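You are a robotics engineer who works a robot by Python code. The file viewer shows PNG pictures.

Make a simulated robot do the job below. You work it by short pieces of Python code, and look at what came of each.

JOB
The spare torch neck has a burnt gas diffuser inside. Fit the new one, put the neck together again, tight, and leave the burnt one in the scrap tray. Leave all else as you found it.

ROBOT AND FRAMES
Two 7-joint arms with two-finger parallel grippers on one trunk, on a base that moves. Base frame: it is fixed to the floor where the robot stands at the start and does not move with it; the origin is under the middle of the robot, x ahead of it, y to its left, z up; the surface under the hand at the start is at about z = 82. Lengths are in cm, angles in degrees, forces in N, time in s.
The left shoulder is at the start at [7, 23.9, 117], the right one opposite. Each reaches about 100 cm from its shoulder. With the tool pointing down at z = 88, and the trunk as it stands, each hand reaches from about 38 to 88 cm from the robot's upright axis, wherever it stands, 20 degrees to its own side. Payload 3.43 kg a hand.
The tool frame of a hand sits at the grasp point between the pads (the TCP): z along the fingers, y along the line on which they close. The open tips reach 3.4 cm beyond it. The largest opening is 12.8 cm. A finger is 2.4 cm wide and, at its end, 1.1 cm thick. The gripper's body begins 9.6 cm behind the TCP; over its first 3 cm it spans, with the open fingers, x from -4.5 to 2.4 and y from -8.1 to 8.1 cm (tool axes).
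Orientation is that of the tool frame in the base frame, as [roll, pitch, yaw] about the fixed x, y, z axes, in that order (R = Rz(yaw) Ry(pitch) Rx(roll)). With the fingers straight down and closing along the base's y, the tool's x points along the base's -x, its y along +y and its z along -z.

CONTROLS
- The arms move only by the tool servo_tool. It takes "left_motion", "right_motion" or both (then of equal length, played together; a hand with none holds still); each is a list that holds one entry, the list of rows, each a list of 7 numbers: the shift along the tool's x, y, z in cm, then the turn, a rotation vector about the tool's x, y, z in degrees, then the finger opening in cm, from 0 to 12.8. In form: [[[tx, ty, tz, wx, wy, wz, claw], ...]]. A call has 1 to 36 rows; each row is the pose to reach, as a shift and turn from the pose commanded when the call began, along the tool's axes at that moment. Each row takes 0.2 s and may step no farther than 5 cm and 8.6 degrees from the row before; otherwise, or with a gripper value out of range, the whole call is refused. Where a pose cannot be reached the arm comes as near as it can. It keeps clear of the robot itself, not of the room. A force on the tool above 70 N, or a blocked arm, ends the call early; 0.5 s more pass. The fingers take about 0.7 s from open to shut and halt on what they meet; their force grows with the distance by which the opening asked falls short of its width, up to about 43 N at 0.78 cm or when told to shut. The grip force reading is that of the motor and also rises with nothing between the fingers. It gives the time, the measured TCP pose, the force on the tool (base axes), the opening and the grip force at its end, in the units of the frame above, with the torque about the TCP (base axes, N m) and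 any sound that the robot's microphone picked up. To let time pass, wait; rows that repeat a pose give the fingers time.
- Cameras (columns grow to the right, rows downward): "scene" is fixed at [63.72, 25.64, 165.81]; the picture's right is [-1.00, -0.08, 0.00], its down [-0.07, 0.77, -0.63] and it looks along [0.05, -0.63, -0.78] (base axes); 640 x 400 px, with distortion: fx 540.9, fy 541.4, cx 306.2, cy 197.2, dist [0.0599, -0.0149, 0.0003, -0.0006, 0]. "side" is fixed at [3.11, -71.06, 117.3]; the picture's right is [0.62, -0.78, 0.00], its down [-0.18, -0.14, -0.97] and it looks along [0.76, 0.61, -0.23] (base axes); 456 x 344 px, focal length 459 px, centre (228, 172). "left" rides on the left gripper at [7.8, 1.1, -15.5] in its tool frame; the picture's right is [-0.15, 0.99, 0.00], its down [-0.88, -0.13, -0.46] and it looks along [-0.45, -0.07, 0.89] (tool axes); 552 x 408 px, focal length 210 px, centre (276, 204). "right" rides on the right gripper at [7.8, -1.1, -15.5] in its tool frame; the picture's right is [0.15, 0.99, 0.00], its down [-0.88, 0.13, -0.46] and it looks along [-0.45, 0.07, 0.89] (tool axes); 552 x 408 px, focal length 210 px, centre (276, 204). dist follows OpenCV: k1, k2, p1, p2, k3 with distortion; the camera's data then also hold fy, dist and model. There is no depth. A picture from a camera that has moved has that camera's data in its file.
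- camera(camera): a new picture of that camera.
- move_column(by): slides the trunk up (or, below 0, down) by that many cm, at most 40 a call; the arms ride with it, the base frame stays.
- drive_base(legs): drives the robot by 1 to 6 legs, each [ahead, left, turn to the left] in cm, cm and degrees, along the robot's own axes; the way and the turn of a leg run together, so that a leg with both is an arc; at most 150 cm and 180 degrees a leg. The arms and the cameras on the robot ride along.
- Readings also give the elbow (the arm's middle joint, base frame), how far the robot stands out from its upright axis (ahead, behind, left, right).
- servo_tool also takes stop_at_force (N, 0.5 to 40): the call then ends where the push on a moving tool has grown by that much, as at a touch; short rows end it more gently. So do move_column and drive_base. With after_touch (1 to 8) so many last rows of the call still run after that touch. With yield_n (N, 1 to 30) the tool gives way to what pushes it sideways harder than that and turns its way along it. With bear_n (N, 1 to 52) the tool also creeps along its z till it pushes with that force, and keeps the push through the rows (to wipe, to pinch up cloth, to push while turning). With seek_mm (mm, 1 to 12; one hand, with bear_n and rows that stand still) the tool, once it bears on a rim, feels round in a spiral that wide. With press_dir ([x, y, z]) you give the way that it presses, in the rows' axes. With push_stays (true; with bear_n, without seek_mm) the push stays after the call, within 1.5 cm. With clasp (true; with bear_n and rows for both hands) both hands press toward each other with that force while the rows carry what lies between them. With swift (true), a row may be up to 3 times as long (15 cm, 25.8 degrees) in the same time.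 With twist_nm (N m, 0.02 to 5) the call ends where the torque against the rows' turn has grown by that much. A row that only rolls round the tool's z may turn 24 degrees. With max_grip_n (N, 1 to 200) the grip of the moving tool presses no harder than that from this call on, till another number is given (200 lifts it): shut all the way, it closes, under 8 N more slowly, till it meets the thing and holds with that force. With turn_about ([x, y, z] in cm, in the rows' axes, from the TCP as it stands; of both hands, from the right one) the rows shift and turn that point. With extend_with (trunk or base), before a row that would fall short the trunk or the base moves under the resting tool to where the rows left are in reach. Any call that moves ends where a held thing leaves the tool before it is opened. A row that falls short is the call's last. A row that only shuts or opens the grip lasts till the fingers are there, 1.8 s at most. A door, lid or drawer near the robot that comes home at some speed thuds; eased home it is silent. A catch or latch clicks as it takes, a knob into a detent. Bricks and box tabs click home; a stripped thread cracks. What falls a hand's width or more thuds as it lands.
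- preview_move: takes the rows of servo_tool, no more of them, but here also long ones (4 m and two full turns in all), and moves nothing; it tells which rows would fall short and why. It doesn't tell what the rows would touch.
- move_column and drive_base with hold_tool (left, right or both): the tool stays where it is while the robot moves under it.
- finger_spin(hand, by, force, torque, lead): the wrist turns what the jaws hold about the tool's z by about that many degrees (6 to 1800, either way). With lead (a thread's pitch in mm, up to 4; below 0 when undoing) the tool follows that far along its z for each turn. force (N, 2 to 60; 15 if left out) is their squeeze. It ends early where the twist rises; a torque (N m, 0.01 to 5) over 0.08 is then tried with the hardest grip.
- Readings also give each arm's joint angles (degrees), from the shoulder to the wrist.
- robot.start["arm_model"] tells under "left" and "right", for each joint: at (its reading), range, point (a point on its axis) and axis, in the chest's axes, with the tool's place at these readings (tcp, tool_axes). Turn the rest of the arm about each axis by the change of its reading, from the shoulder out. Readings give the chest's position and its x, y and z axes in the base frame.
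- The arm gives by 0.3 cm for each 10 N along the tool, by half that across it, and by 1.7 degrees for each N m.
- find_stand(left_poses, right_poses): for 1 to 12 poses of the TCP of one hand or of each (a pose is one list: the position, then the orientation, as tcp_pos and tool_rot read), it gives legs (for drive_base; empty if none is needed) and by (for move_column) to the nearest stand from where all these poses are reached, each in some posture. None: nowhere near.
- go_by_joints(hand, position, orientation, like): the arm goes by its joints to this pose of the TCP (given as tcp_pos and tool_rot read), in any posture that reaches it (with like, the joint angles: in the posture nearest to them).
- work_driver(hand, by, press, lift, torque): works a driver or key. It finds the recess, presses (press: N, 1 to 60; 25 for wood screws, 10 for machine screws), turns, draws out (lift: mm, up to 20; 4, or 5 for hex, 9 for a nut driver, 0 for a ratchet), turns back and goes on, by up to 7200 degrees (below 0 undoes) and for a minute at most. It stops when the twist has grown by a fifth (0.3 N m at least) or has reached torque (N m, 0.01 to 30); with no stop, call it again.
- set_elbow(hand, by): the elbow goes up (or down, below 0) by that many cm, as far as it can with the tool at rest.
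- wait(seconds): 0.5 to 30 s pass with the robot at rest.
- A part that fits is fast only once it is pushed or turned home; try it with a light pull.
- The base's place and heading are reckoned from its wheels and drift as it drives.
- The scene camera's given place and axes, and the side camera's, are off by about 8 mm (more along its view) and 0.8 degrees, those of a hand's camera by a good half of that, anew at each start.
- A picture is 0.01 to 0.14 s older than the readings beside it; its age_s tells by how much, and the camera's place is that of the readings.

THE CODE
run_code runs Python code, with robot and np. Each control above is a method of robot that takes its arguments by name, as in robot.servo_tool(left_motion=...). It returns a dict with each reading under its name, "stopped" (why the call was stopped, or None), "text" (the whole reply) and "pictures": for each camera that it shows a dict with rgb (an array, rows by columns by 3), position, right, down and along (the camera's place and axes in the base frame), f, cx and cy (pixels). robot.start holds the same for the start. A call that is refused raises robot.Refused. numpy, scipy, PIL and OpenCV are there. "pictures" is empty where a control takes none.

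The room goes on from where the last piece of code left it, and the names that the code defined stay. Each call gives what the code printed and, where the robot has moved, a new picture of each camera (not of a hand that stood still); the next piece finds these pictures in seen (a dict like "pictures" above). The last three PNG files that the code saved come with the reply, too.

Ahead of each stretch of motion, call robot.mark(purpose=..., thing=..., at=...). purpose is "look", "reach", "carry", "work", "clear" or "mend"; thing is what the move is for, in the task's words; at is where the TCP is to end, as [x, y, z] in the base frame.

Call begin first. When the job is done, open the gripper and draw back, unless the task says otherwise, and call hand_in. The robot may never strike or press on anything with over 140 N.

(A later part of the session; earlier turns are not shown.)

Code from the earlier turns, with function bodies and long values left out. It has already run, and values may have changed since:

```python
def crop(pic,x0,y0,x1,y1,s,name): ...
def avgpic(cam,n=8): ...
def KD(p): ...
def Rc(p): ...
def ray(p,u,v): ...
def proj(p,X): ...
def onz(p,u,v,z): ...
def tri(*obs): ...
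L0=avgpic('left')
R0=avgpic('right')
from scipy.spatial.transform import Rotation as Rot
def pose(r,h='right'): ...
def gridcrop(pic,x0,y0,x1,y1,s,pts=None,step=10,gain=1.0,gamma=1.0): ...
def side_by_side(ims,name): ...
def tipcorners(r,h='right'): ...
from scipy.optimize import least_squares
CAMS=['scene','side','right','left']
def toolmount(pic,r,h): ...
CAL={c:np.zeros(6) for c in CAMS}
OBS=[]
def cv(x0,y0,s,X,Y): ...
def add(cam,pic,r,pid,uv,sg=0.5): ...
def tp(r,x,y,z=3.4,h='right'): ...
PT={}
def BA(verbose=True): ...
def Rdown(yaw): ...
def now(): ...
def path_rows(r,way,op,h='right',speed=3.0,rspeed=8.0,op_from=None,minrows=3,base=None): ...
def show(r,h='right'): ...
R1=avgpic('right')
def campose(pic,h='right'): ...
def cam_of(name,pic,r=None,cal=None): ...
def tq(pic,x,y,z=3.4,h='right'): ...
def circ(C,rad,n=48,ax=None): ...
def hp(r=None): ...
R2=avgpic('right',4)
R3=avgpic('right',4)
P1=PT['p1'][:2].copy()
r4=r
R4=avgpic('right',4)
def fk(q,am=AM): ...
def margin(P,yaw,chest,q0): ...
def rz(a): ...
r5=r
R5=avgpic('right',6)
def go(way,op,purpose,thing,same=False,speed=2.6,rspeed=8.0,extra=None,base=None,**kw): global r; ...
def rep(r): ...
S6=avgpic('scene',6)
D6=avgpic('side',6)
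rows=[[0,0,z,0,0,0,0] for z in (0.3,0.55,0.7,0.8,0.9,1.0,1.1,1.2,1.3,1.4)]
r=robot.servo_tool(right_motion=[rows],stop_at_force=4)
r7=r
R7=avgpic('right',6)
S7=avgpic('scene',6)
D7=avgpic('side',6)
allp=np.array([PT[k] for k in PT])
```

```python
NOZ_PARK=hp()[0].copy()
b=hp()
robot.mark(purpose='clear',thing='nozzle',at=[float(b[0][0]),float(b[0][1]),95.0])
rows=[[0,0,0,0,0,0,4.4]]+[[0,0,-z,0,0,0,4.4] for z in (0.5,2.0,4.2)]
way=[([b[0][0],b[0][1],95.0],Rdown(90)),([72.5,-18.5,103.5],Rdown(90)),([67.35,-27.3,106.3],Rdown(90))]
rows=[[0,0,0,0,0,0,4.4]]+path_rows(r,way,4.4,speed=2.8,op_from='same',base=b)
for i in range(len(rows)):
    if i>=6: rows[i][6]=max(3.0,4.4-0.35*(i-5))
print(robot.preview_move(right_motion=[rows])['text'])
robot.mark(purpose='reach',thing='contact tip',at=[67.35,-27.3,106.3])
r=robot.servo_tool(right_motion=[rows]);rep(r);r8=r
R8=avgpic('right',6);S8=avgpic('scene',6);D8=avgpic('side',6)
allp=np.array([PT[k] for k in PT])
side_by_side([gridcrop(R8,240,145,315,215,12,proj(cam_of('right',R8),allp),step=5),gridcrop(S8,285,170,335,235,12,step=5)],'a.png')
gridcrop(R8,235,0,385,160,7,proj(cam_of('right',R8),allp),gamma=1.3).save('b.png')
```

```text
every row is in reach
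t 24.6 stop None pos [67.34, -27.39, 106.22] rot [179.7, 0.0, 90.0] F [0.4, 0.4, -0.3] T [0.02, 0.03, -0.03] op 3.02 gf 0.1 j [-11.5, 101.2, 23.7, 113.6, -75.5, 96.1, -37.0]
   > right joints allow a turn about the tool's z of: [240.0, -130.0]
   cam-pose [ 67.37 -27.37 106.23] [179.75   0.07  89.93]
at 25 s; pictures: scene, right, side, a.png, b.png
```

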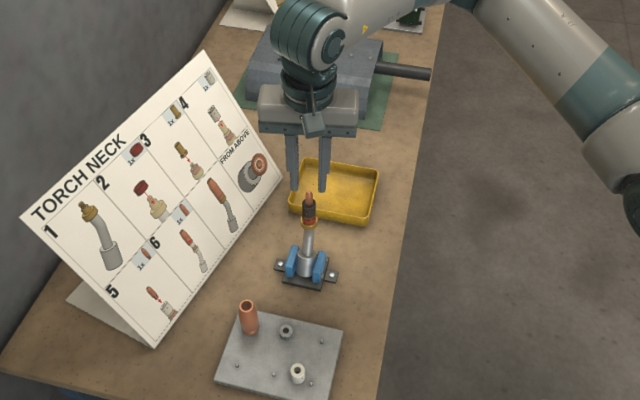

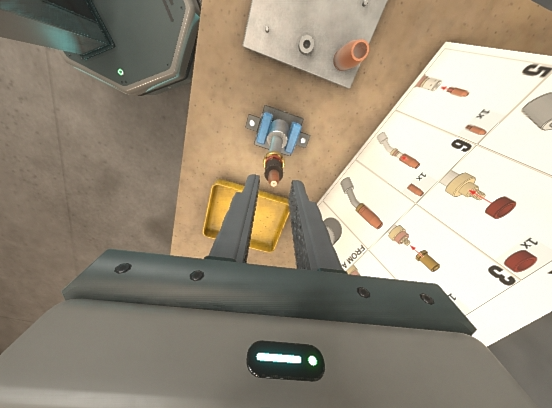

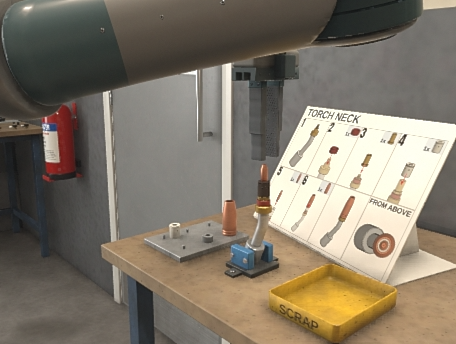

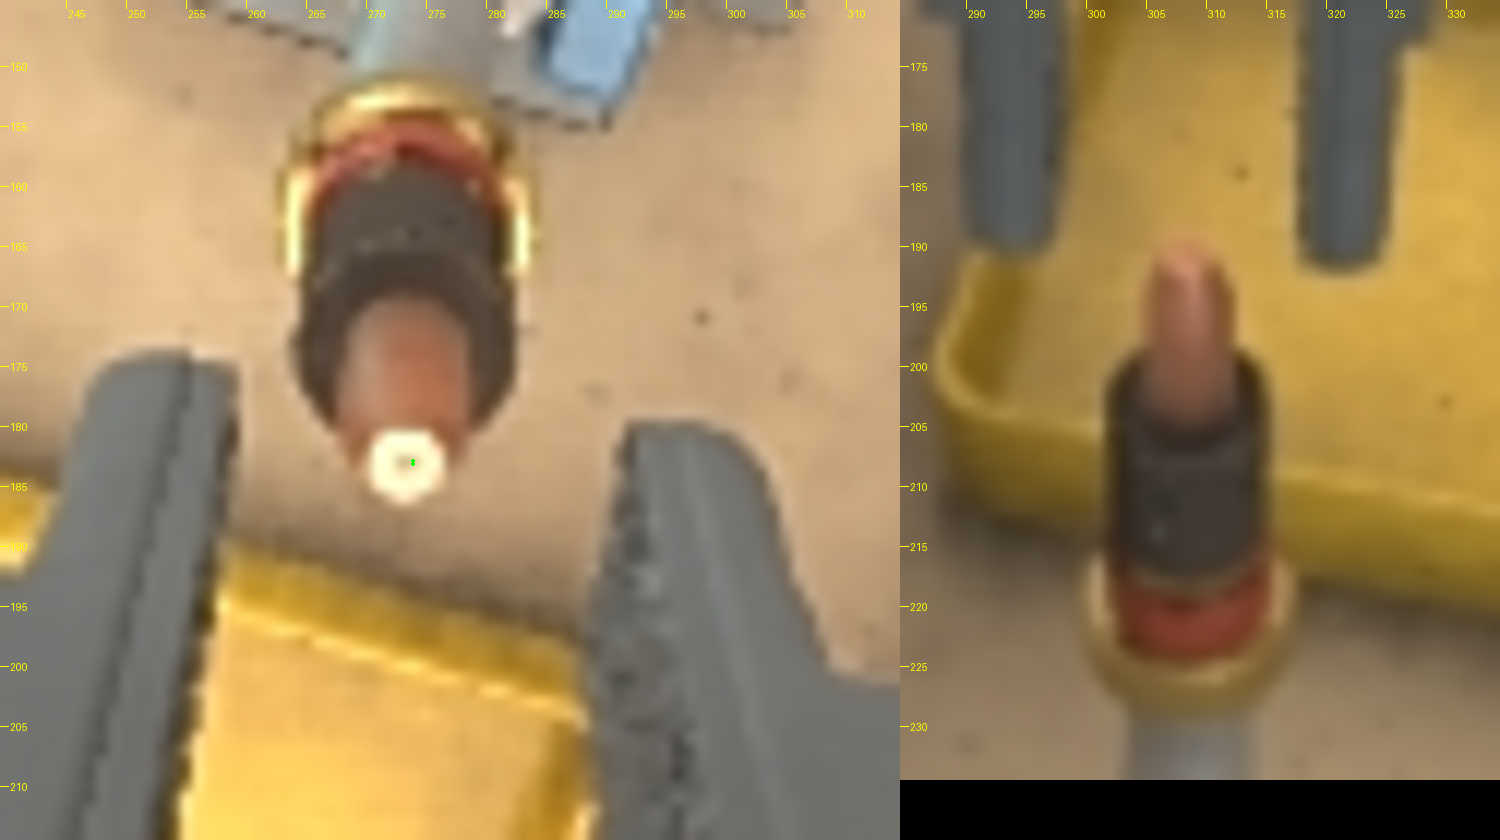

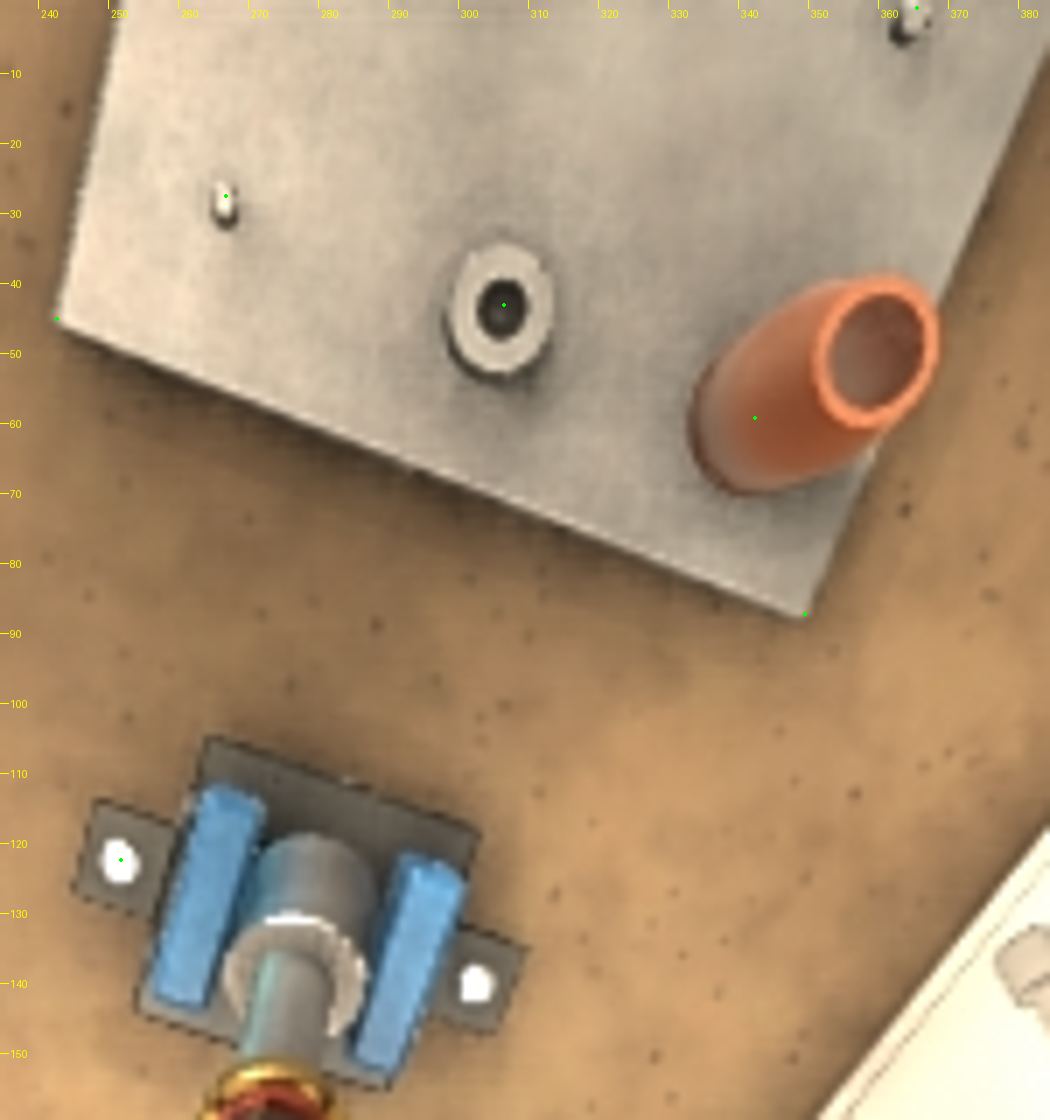

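```python
PRE={id(p) for p in (R0,R1,R2,R3,R4,L0)}
NPRE=len(OBS)   # all fixed points so far came from hand poses before the drive
DR=np.zeros(3)
def drift(P_,d): 
    c=np.array([68.,-20,0]); return rz(d[2])@(np.array(P_)-c)+c+[d[0],d[1],0]
def cam_of(name,pic,r=None,cal=None,dr=None):
    c=(cal or CAL)[name]; q=dict(pic); pos=np.array(pic['position']); Rw=Rc(pic)
    pos=pos+Rw.T@c[:3]; Rw=Rot.from_rotvec(np.radians(c[3:])).as_matrix()@Rw
    if id(pic) in PRE:
        d=DR if dr is None else dr; pos=drift(pos,d); Rw=Rw@rz(d[2]).T
    q['position']=pos;q['right'],q['down'],q['along']=Rw; return q
def BA(only=None):
    global DR
    ids=sorted({o[3] for o in OBS if isinstance(o[3],str)})
    for i in ids:
        if i not in PT: PT[i]=tri(*[(cam_of(o[0],o[1]),*o[4]) for o in OBS if isinstance(o[3],str) and o[3]==i])[0]
    x0=np.concatenate([CAL[c] for c in CAMS]+[DR]+[PT[i] for i in ids])
    groups={}
    for n,o in enumerate(OBS): groups.setdefault(id(o[1]),[]).append(n)
    def f(x):
        cal={c:x[6*i:6*i+6] for i,c in enumerate(CAMS)};d=x[24:27];pts={k:x[27+3*i:30+3*i] for i,k in enumerate(ids)};res=np.zeros((len(OBS),2))
        for g in groups.values():
            o=OBS[g[0]];c=cam_of(o[0],o[1],None,cal,d)
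            X=[pts[OBS[n][3]] if isinstance(OBS[n][3],str) else (drift(OBS[n][3],d) if n<NPRE else OBS[n][3]) for n in g]
            uv=np.atleast_2d(proj(c,np.array(X)))
            for n,u in zip(g,uv): res[n]=(u-OBS[n][4])/OBS[n][5]
        res=list(res.ravel())
        for c in CAMS:
            s=np.array([.6,.6,1.,.6,.6,.6])*(1 if c in('scene','side') else .55); res+=list(cal[c]/s)
        return np.array(res+list(d/.5))
    s=least_squares(f,x0,loss='soft_l1',f_scale=1.5);x=s.x;C=np.linalg.inv(s.jac.T@s.jac);sd=np.sqrt(np.diag(C))
    for i,c in enumerate(CAMS): CAL[c]=x[6*i:6*i+6]
    print('right',CAL['right'],sd[12:18]);DR=x[24:27];print('drift',DR,sd[24:27])
    for i,k in enumerate(ids):
        PT[k]=x[27+3*i:30+3*i]
        if only is None or k in only: print(k,PT[k],sd[27+3*i:30+3*i])
    e_=f(x)[:2*len(OBS)].reshape(-1,2);print('rms',np.sqrt((e_**2).mean()))
    for o,e in zip(OBS,e_):
        if np.abs(e).max()>2: print('  out',o[0],o[3],e*o[5])
for k,xy in dict(sock=(1275,429),new=(1226,67),c2=(940,435),c1=(1516,650),c3=(1724,133),bolt=(992,831),p2=(1067,350),p1=(1471,507)).items(): add('right',R5,r5,k,cv(230,0,6,xy[0]-900,xy[1]),.5)
for k,xy in dict(sock=(569,1017),new=(343,504),c2=(44,994),c4=(47,64),c3=(1311,549),p2=(207,890),p5=(236,395),p4=(671,553),p3=(1060,695)).items(): add('right',R7,r7,k,cv(120,0,6,*xy),.3 if k in('sock','new') else .7)
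for k,xy in dict(sock=(502,309),c2=(56,321),c1=(807,620),bolt=(120,861),p2=(225,197)).items(): add('right',R8,r8,k,cv(235,0,7,*xy),.4)
add('right',R8,r8,'tiptop',(273.3,183.1),.25);add('side',D7,r7,'tiptop',(263.8,163.7),.4)
add('scene',S7,r7,'sock',cv(215,270,6,425,362),.3);add('scene',S7,r7,'new',cv(215,270,6,495,602),.3)
w=1.51
for (x,y),uv in {(1.2,w+.55):(294.0,190.6),(1.2,-w-.55):(321.0,192.2)}.items(): add('scene',S8,r8,tq(R8,x,y),uv,.4)
for (x,y),uv in {(1.2,-w):(259.2,175.1),(1.2,w):(291.6,179.8)}.items(): add('right',R8,r8,tq(R8,x,y),uv,.4)
BA()
```

```text
right [ 0.09 -0.03 -0.15 -0.14 -0.09 -0.31] [0.04 0.03 0.07 0.07 0.08 0.08]
drift [-0.03 -0.06 -0.04] [0.02 0.02 0.1 ]
bolt [ 62.95 -23.99  82.54] [0.05 0.05 0.13]
c1 [ 78.3  -16.4   82.72] [0.07 0.05 0.15]
c2 [ 60.65 -13.32  82.88] [0.05 0.05 0.11]
c3 [80.43 -3.67 82.87] [0.06 0.05 0.16]
c4 [62.88 -0.65 82.89] [0.07 0.06 0.12]
new [67.43 -5.07 85.71] [0.04 0.03 0.1 ]
noz [ 67.32 -27.33 101.68] [0.03 0.05 0.07]
p1 [ 75.88 -12.96  83.36] [0.06 0.05 0.14]
p2 [ 64.03 -10.9   83.58] [0.05 0.04 0.11]
p3 [77.07 -6.09 83.53] [0.06 0.05 0.14]
p4 [71.16 -5.05 83.55] [0.06 0.05 0.15]
p5 [65.26 -4.   83.7 ] [0.07 0.05 0.13]
sock [ 69.97 -11.98  84.25] [0.03 0.04 0.09]
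tiptop [ 67.32 -27.3  101.59] [0.03 0.04 0.07]
rms 0.6138642065355786
  out side [ 44.39 -45.71 108.18] [-1.9  -0.43]
at 25 s; pictures: none, as the robot has not moved
```

```python
AX=np.array([67.32,-27.31])
go([([*AX,102.5],Rdown(90))],2.0,'reach','contact tip',speed=1.2,extra=[0.0],max_grip_n=25)
r9=r;R9=avgpic('right',4);S9=avgpic('scene',4);D9=avgpic('side',4)
def look3(R_,S_,D_,name='a.png',pts=None):
    pp=lambda n,p: None if pts is None else proj(cam_of(n,p),pts)
    side_by_side([gridcrop(S_,290,170,330,235,12,pp('scene',S_),step=5),gridcrop(D_,245,150,285,215,12,pp('side',D_),step=5),gridcrop(R_,247,155,303,220,12,pp('right',R_),step=5)],name)
look3(R9,S9,D9)
p,R=campose(R9);print('axis pts',proj(cam_of('right',R9),np.array([p+R@[0,0,z] for z in (0,0.9,2,3.4,4)])),proj(cam_of('right',R9),PT['tiptop']))
```

```text
t 27.0 stop None pos [67.4, -27.41, 102.73] rot [179.8, -0.2, 89.9] F [3.5, -1.2, 1.3] T [-0.03, 0.02, 0.06] op 1.06 gf 22.9 j [-12.9, 99.0, 21.6, 115.4, -78.7, 93.4, -36.3]
   > right joints allow a turn about the tool's z of: [210.0, -130.0]
   cam-pose [ 67.24 -27.42 102.71] [179.85  -0.25  89.96]
axis pts [[273.71 204.34]
 [273.77 199.65]
 [273.84 194.44]
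 [273.91 188.54]
 [273.94 186.22]] [274.87 197.45]
at 27 s; pictures: scene, right, side, a.png
```

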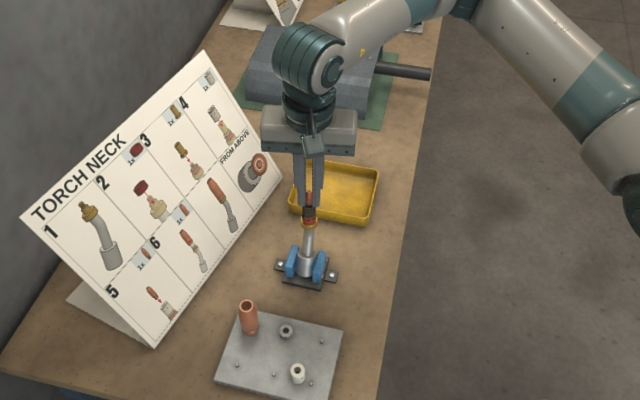

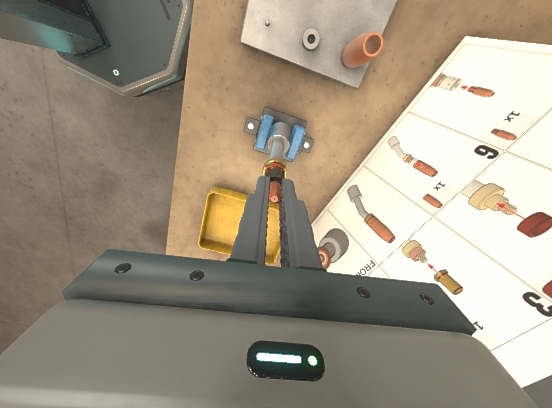

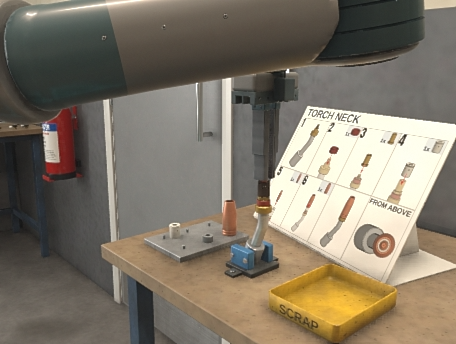

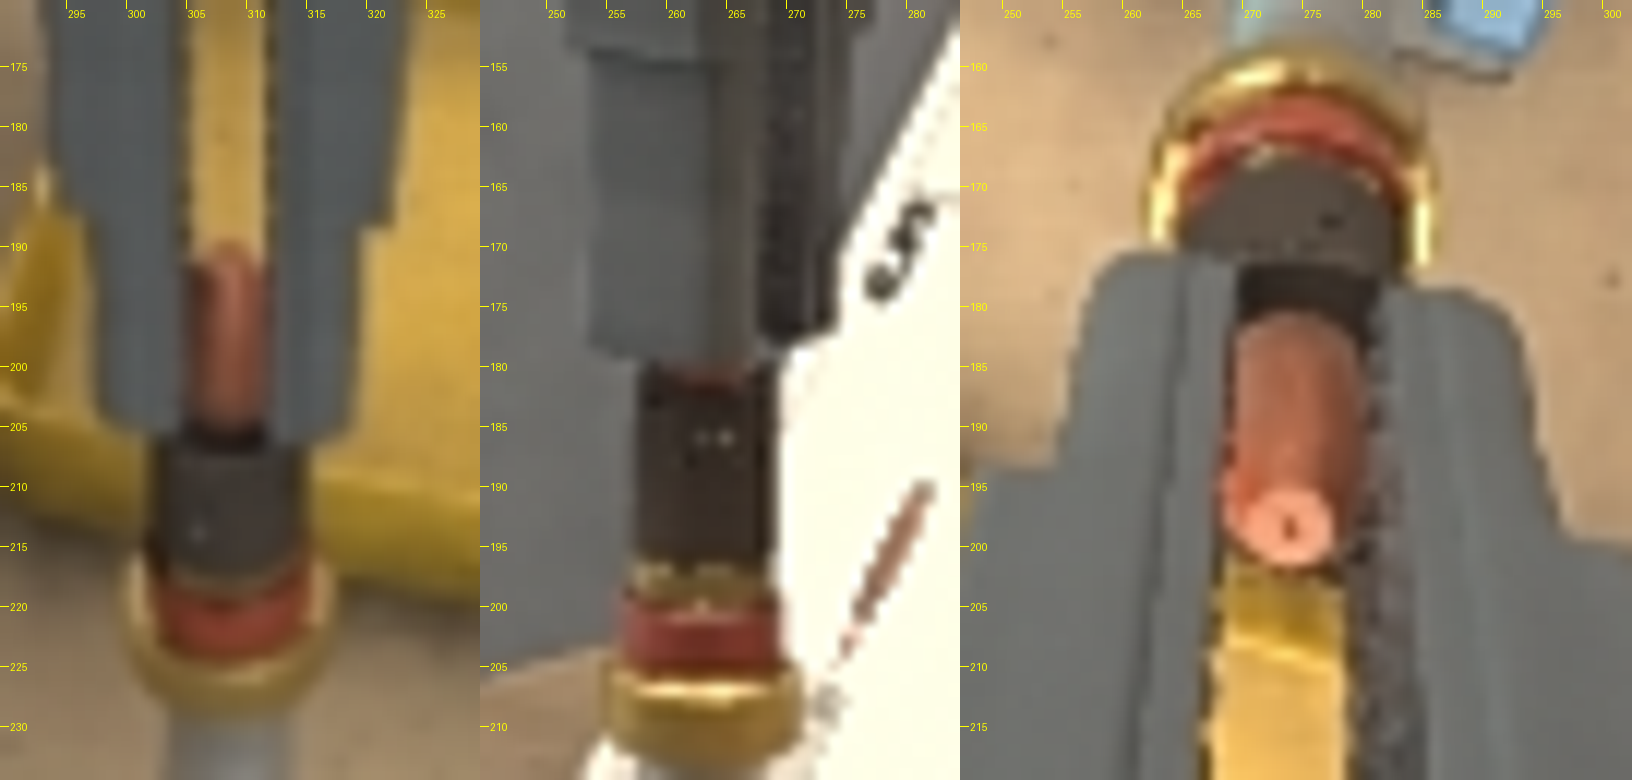

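```python
add('right',R9,r9,'tiptop',(273.9,198.3),.25)
robot.mark(purpose='work',thing='contact tip: unscrew it',at=[*AX,103.2])
r=robot.finger_spin(hand='right',by=-720,force=30,torque=0.5,lead=-1.25);rep(r)
r10=r;R10=avgpic('right',4);S10=avgpic('scene',4);D10=avgpic('side',4)
look3(R10,S10,D10)
```

```text
t 85.5 stop None pos [67.51, -27.39, 102.97] rot [-179.6, -0.3, 90.1] F [-0.4, -0.3, -0.2] T [0.02, 0.04, -0.02] op 1.86 gf 0.0 j [-4.3, 109.9, 3.5, 114.7, -72.0, 80.9, -40.2]
   > right_mean force: [0.04, 0.45, 0.38]
   > fingers rolled: -720.0
   > strokes: 6
   cam-pose [ 67.4  -27.41 102.99] [-179.67   -0.25   89.97]
at 85 s; pictures: scene, right, side, a.png
```

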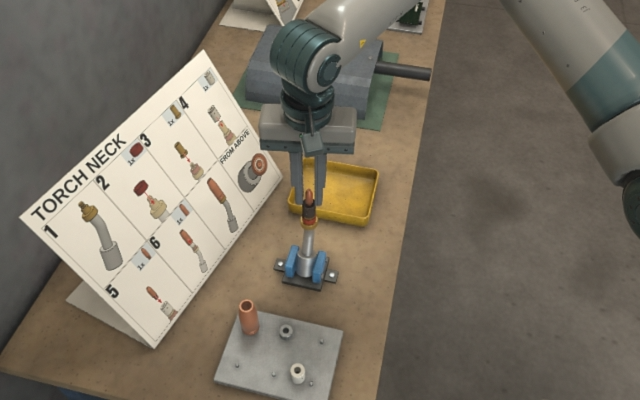

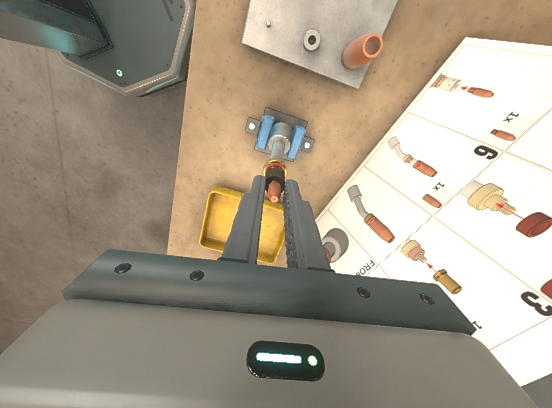

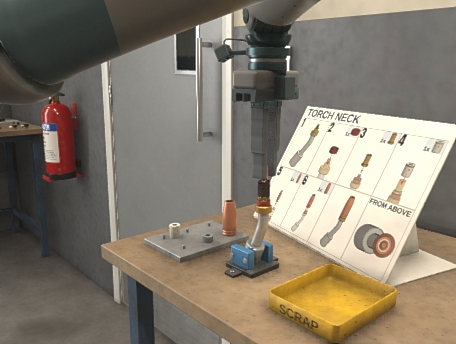

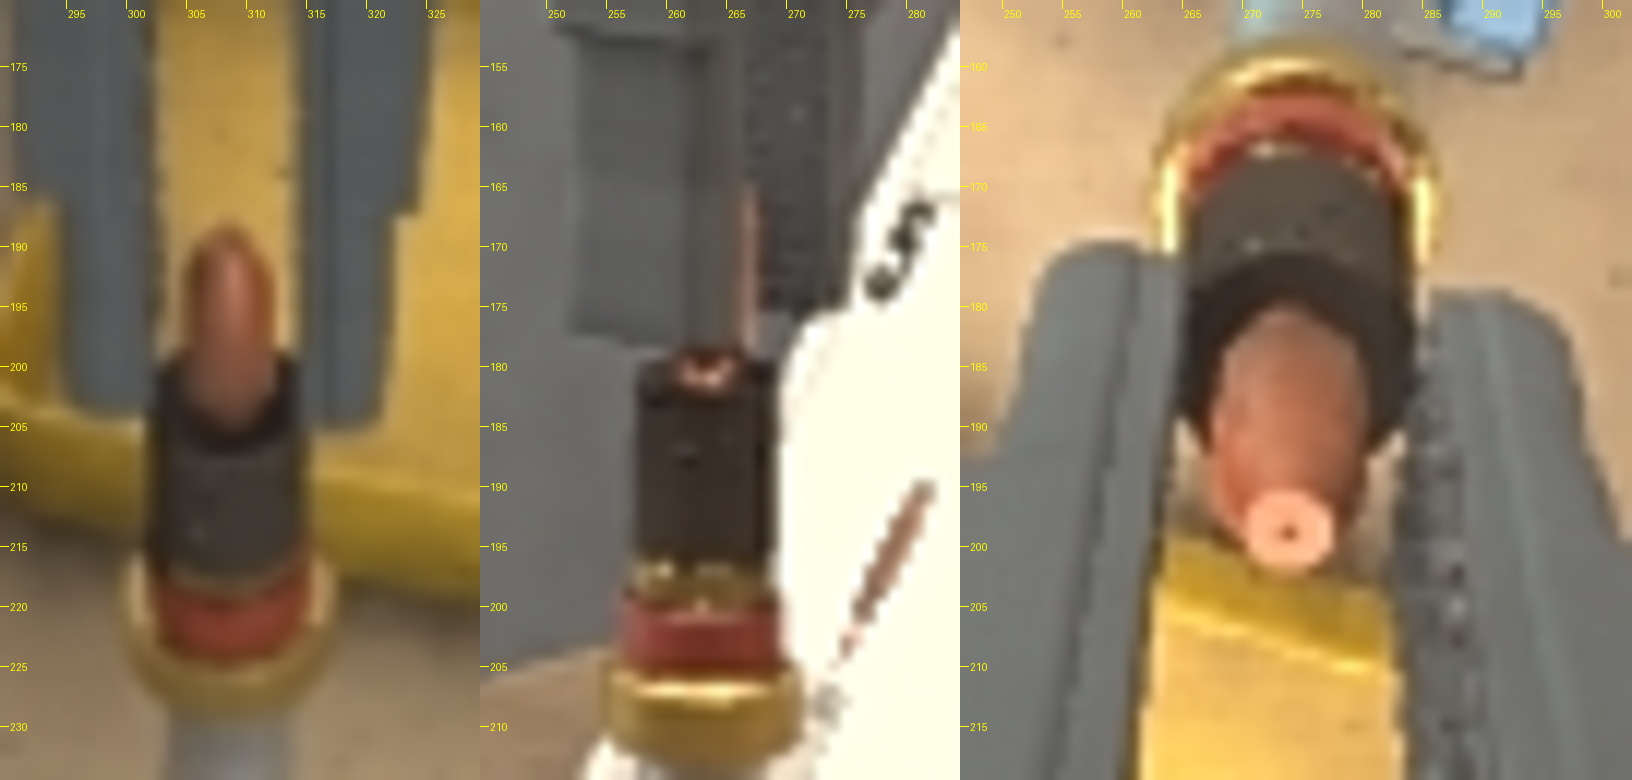

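```python
robot.mark(purpose='work',thing='contact tip: unscrew it',at=[*AX,103.5])
r=robot.finger_spin(hand='right',by=-1440,force=25,torque=0.5,lead=-1.25);rep(r)
r11=r;R11=avgpic('right',4);S11=avgpic('scene',4);D11=avgpic('side',4)
look3(R11,S11,D11)
```

```text
t 141.3 stop it has come off its thread and is still held pos [67.41, -27.47, 103.86] rot [179.8, -0.6, -160.2] F [-0.5, -0.1, -0.2] T [0.0, -0.01, 0.01] op 1.05 gf 22.4 j [-7.4, 104.0, 13.2, 114.3, -74.8, 89.5, -148.0]
   > fingers rolled: -830.0
   > strokes: 6
   > stopped: it has come off its thread and is still held
   cam-pose [ 67.34 -27.3  103.83] [ 179.75   -0.65 -160.09]
at 141 s; pictures: scene, right, side, a.png
```

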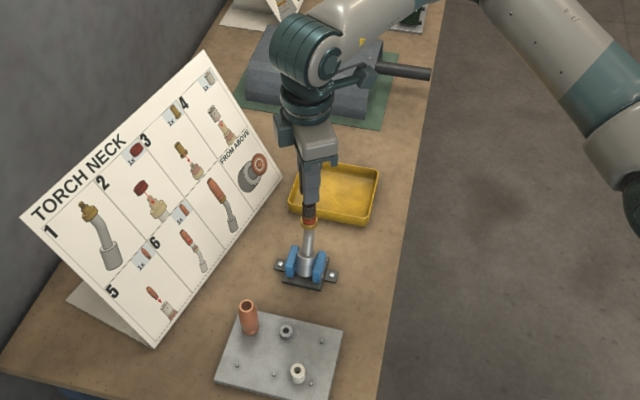

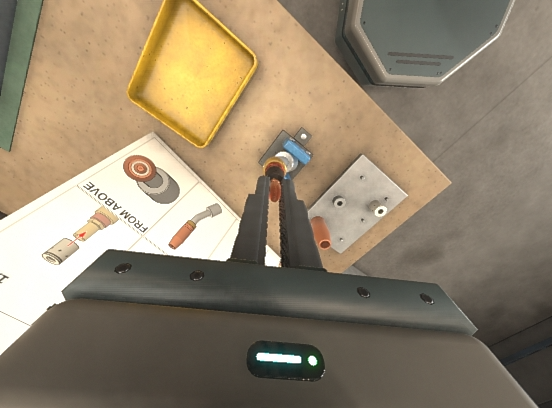

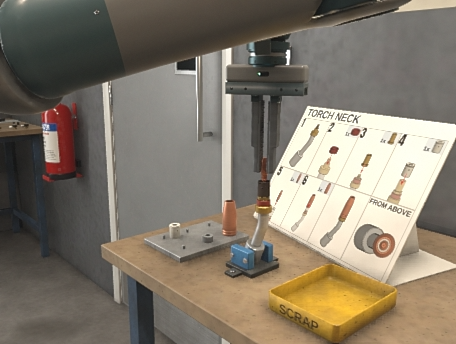

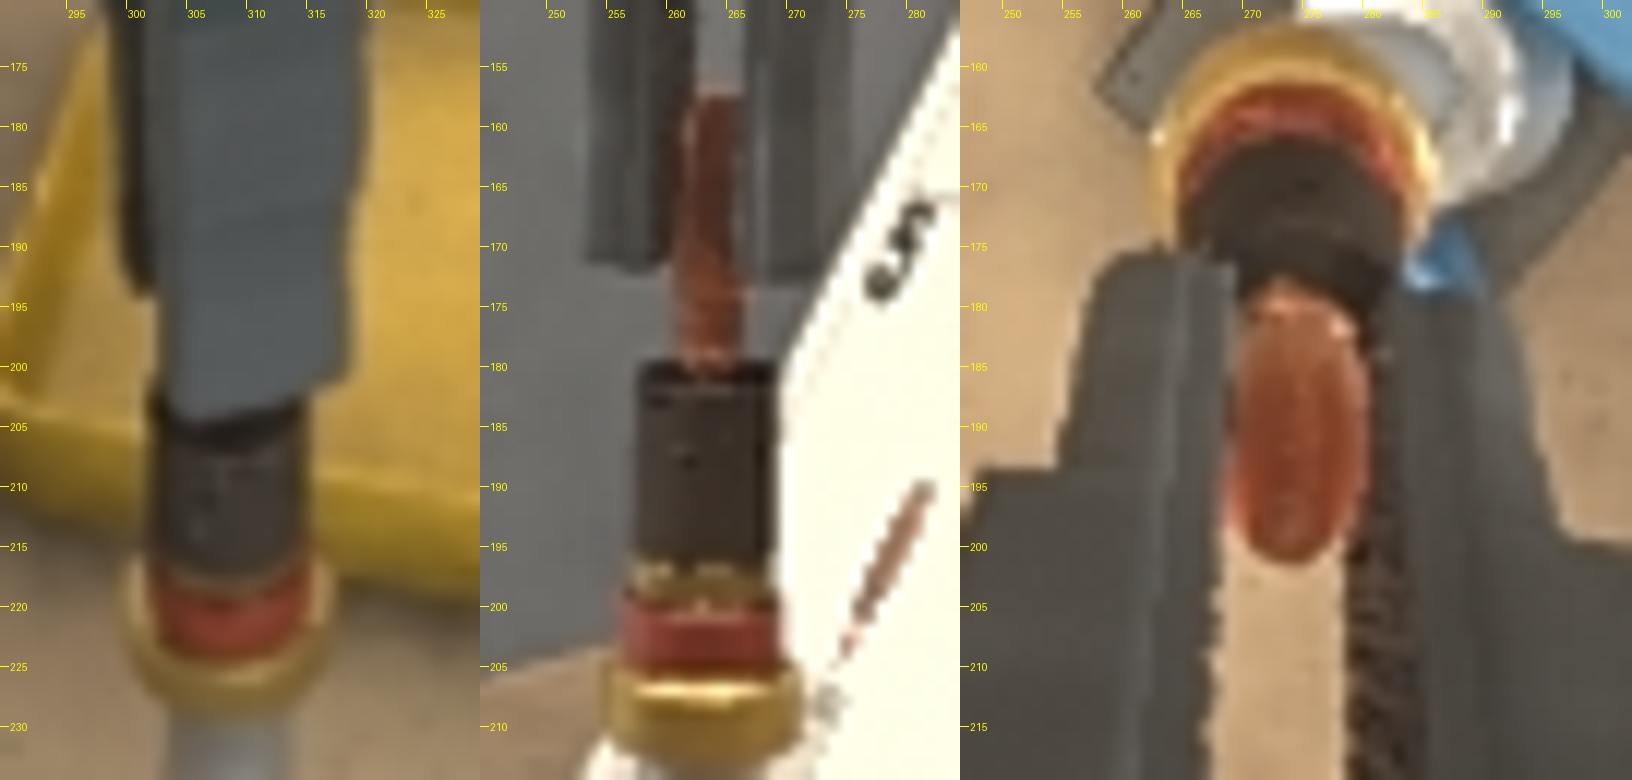

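```python
b=hp();SK=PT['sock'][:2].copy()
go([([b[0][0],b[0][1],106.0],b[1]),([68.0,-22.5,105.5],Rdown(170)),([*SK,94.0],Rdown(95)),([*SK,90.4],Rdown(90))],0.0,'carry','contact tip, to the socket on the parts plate',same=True,base=b)
r12=r;R12=avgpic('right',6);S12=avgpic('scene',6);D12=avgpic('side',6)
def lookat(R_,S_,D_,C,name='a.png',pts=None,hw=20,up=35,dn=20,s=12,gamma=1.0):
    ims=[]
    for n,p in (('scene',S_),('side',D_),('right',R_)):
        c=cam_of(n,p);u,v=np.round(proj(c,C)).astype(int);k=(hw+6,(up+dn)//2,(up+dn)-(up+dn)//2) if n=='right' else (hw,up,dn)
        ims.append(gridcrop(p,u-k[0],v-k[1],u+k[0],v+k[2],s,None if pts is None else proj(c,pts),step=5,gamma=gamma))
    side_by_side(ims,name)
p,R=campose(R12)
lookat(R12,S12,D12,PT['sock']+[0,0,1],pts=np.array([PT['sock']]+[p+R@[0,0,z] for z in (1.1,4.1,5.1)]),up=30,dn=25)
side_by_side([gridcrop(S12,290,180,330,235,14,step=5),gridcrop(D12,245,160,285,215,14,step=5)],'b.png')
```

```text
t 146.1 stop None pos [70.09, -12.05, 90.38] rot [179.6, -0.2, 90.0] F [0.3, 1.0, -0.9] T [0.01, -0.03, 0.02] op 1.05 gf 22.0 j [-43.5, 134.2, 15.4, 114.4, -71.2, 46.1, -24.6]
   > right joints allow a turn about the tool's z of: [210.0, -150.0]
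   cam-pose [ 69.91 -12.12  90.43] [179.61  -0.29  90.08]
at 146 s; pictures: scene, right, side, a.png, b.png
```

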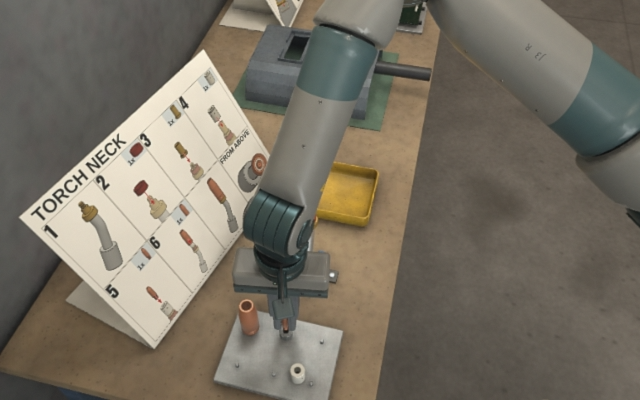

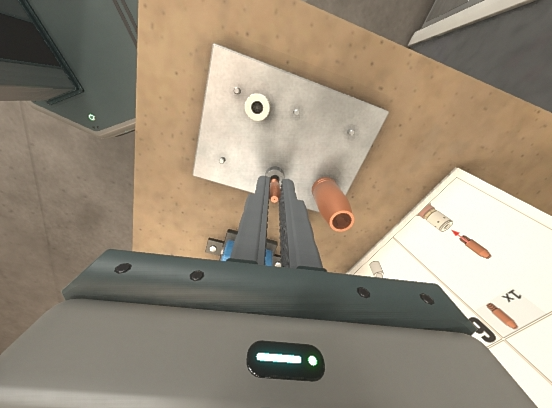

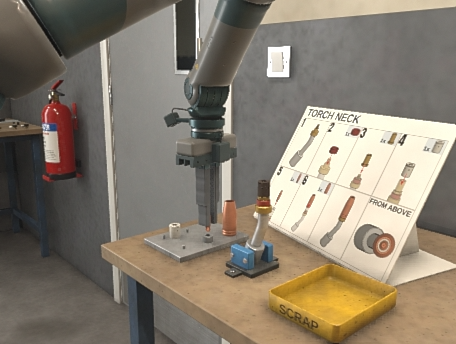

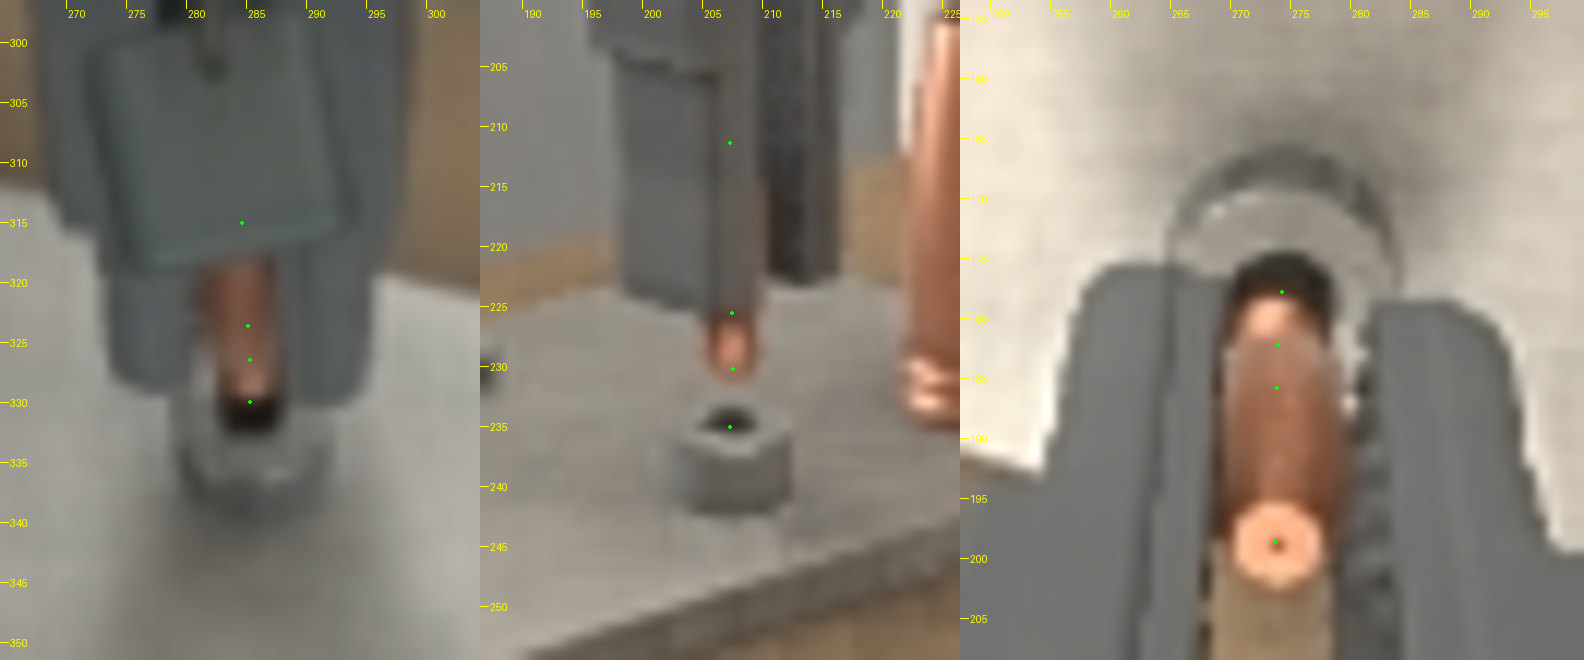

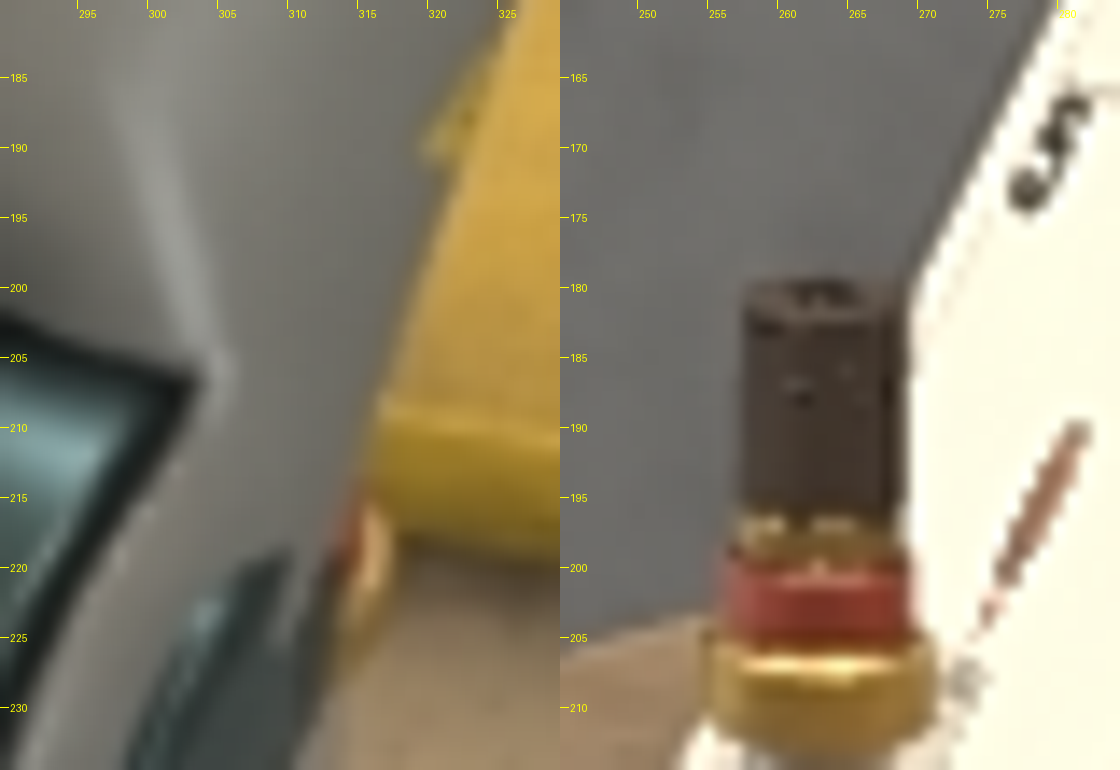

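```python
def line(target,op,purpose,thing,step=0.15,Rt=None,point=(0,0,0),lat_first=True,**kw):
    """small straight move that brings a point of the tool (tool axes) to target; sideways error is taken out early"""
    global r
    p,R=hp();Rt=R if Rt is None else Rt;pt=np.array(point,float)
    goal=np.array(target,float)-Rt@pt;d=goal-p;n=int(min(34,max(2,np.ceil(np.linalg.norm(d)/step))))
    rv=np.degrees(Rot.from_matrix(R.T@Rt).as_rotvec());rows=[]
    for i in range(1,n+1):
        s=i/n;sl=min(1,i/2) if lat_first else s
        rows.append([float(x) for x in (*(R.T@np.array([d[0]*sl,d[1]*sl,d[2]*s])),*(rv*sl),op)])
    rows+=[rows[-1][:6]+[float(o)] for o in kw.pop('extra',[])]
    robot.mark(purpose=purpose,thing=thing,at=[round(float(x),2) for x in goal])
    r=robot.servo_tool(right_motion=[rows],**kw);rep(r);p,R=hp();print('   point at',p+R@pt);return r
p,R=hp();print(p+R@[0,0,5.2])
SK=np.array([69.97,-12.02])
line([*SK,84.5],0.0,'carry','contact tip, into the socket',step=0.25,point=(0,0,5.2))
p,R=hp();e=(p+R@[0,0,5.2])[:2]-SK;print(e)
if np.abs(e).max()<0.2:
    line([*SK,82.85],0.0,'carry','contact tip, into the socket',step=0.12,point=(0,0,5.2),stop_at_force=3)
r13=r;R13=avgpic('right',4);S13=avgpic('scene',4);D13=avgpic('side',4)
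p,R=campose(R13)
lookat(R13,S13,D13,PT['sock']+[0,0,1],pts=np.array([PT['sock']]+[p+R@[0,0,z] for z in (1.1,4.1,5.1)]),up=30,dn=25)
```

```text
[ 69.94 -12.09  85.23]
t 147.1 stop None pos [70.07, -11.9, 89.68] rot [179.6, -0.2, 90.0] F [0.1, -0.6, -0.6] T [0.04, 0.01, -0.03] op 1.05 gf 22.1 j [-44.5, 134.5, 15.4, 114.2, -71.6, 45.3, -24.2]
   > right joints allow a turn about the tool's z of: [210.0, -150.0]
   cam-pose [ 70.04 -11.94  89.66] [179.5   -0.22  90.09]
   point at [ 70.08 -11.92  84.46]
[0.11 0.1 ]
t 150.6 stop stopped in row 14 (right hand): the force on the tool changed by as much as was asked; the commanded pose now lies on the row's line, as far along as the tool got pos [70.06, -12.02, 88.34] rot [179.6, -0.2, 90.0] F [0.3, 1.0, 1.1] T [0.0, 0.02, 0.0] op 1.05 gf 22.4 j [-46.1, 134.5, 15.1, 114.2, -73.0, 43.7, -23.3]
   > right joints allow a turn about the tool's z of: [200.0, -150.0]
   > stopped in row 14 (right hand): the force on the tool changed by as much as was asked; the commanded pose now lies on the row's line, as far along as the tool got
   cam-pose [ 69.83 -12.16  88.45] [179.72  -0.19  89.93]
   point at [ 69.85 -12.14  83.25]
at 151 s; pictures: scene, right, side, a.png
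```

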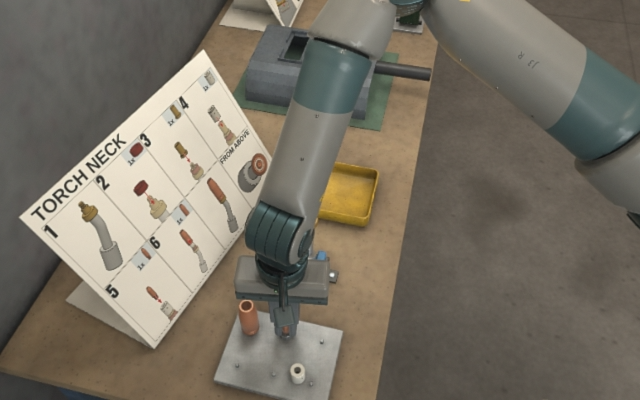

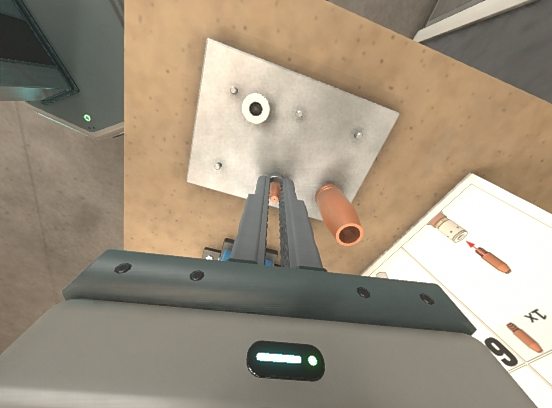

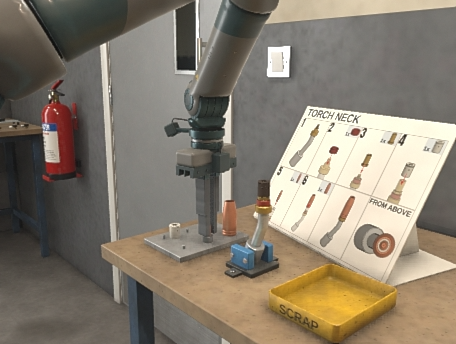

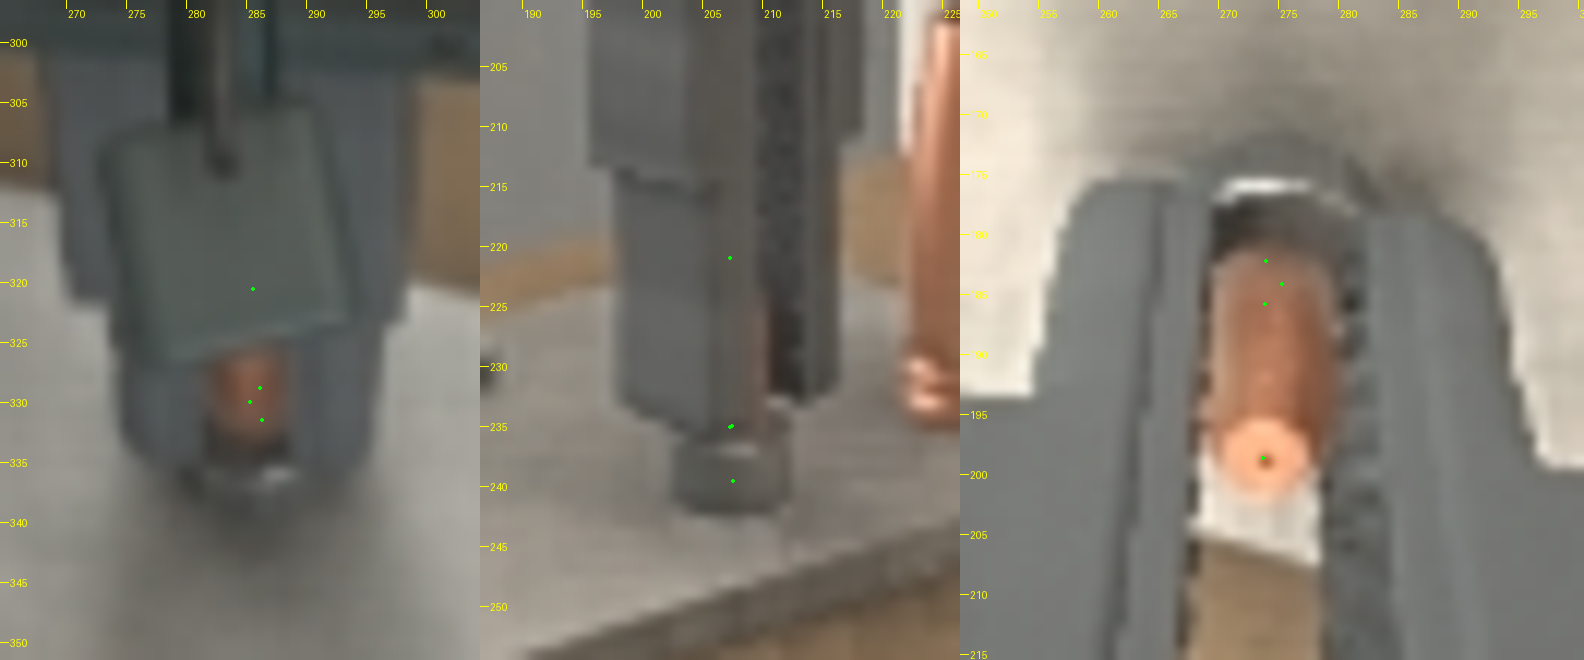

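```python
CMD=[np.array([69.94,-12.05,88.42]),Rot.from_euler('xyz',[179.62,-0.22,90.02],degrees=True).as_matrix()]
TIP_PARK=[CMD[0].copy(),CMD[1].copy()]
def meas(r):
    p1,R1_=hp();p2,R2_=pose(r);return (p1+p2)/2,Rot.from_matrix([R1_,R2_]).mean().as_matrix()
def play(rows,purpose,thing,check=True,**kw):
    global r,CMD
    p,R=CMD;end=[p+R@np.array(rows[-1][:3]),R@Rot.from_rotvec(np.radians(rows[-1][3:6])).as_matrix()]
    if check:
        t=robot.preview_move(right_motion=[rows])['text']
        if 'every row is in reach' not in t: raise RuntimeError(t)
    robot.mark(purpose=purpose,thing=thing,at=[round(float(x),2) for x in end[0]])
    r=robot.servo_tool(right_motion=[rows],**kw);rep(r);m=meas(r)
    if r['stopped'] is not None or 'bear_n' in kw or 'out of reach' in r['text']: end[0][2]=m[0][2]
    CMD=end;print('   cmd',CMD[0],'meas-cmd',m[0]-CMD[0],np.degrees(Rot.from_matrix(m[1]@CMD[1].T).as_rotvec()));return r
way=[([*CMD[0][:2],93.0],CMD[1]),([68.8,-19,101.0],Rdown(90)),([*AX,103.8],Rdown(90))]
rows=[[0,0,0,0,0,0,2.6]]+path_rows(r,way,2.6,speed=2.8,op_from='same',base=CMD)
for i in range(len(rows)):
    if i>=5: rows[i][6]=min(3.8,2.6+0.4*(i-4))
print([np.round(CMD[0]+CMD[1]@np.array(x[:3]),1).tolist() for x in rows])
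play(rows,'reach','burnt gas diffuser')
r14=r;R14=avgpic('right',6);S14=avgpic('scene',6);D14=avgpic('side',6)
look3(R14,S14,D14,pts=np.array([[*AX,98.65]]))
side_by_side([gridcrop(S14,230,290,310,390,8,step=10),gridcrop(D14,160,195,245,250,10,step=10)],'b.png')
```

```text
[[69.9, -12.0, 88.4], [69.9, -12.0, 89.1], [69.9, -12.0, 91.1], [69.9, -12.1, 93.6], [69.8, -13.2, 96.0], [69.4, -15.1, 98.2], [69.1, -17.5, 100.1], [68.7, -19.7, 101.4], [68.3, -22.0, 102.5], [67.8, -24.6, 103.3], [67.4, -26.6, 103.7], [67.3, -27.3, 103.8]]
t 153.8 stop None pos [67.25, -27.34, 103.65] rot [-179.9, -0.1, 90.1] F [-0.8, 0.5, -0.1] T [0.03, 0.02, 0.0] op 3.77 gf 0.1 j [-3.2, 117.8, -3.5, 114.9, -66.8, 72.5, -43.6]
   > right joints allow a turn about the tool's z of: [240.0, -130.0]
   cam-pose [ 67.19 -27.29 103.79] [-179.86   -0.16   90.07]
   cmd [ 67.32 -27.31 103.8 ] meas-cmd [-0.1  -0.01 -0.08] [0.13 0.12 0.09]
at 154 s; pictures: scene, right, side, a.png, b.png
```

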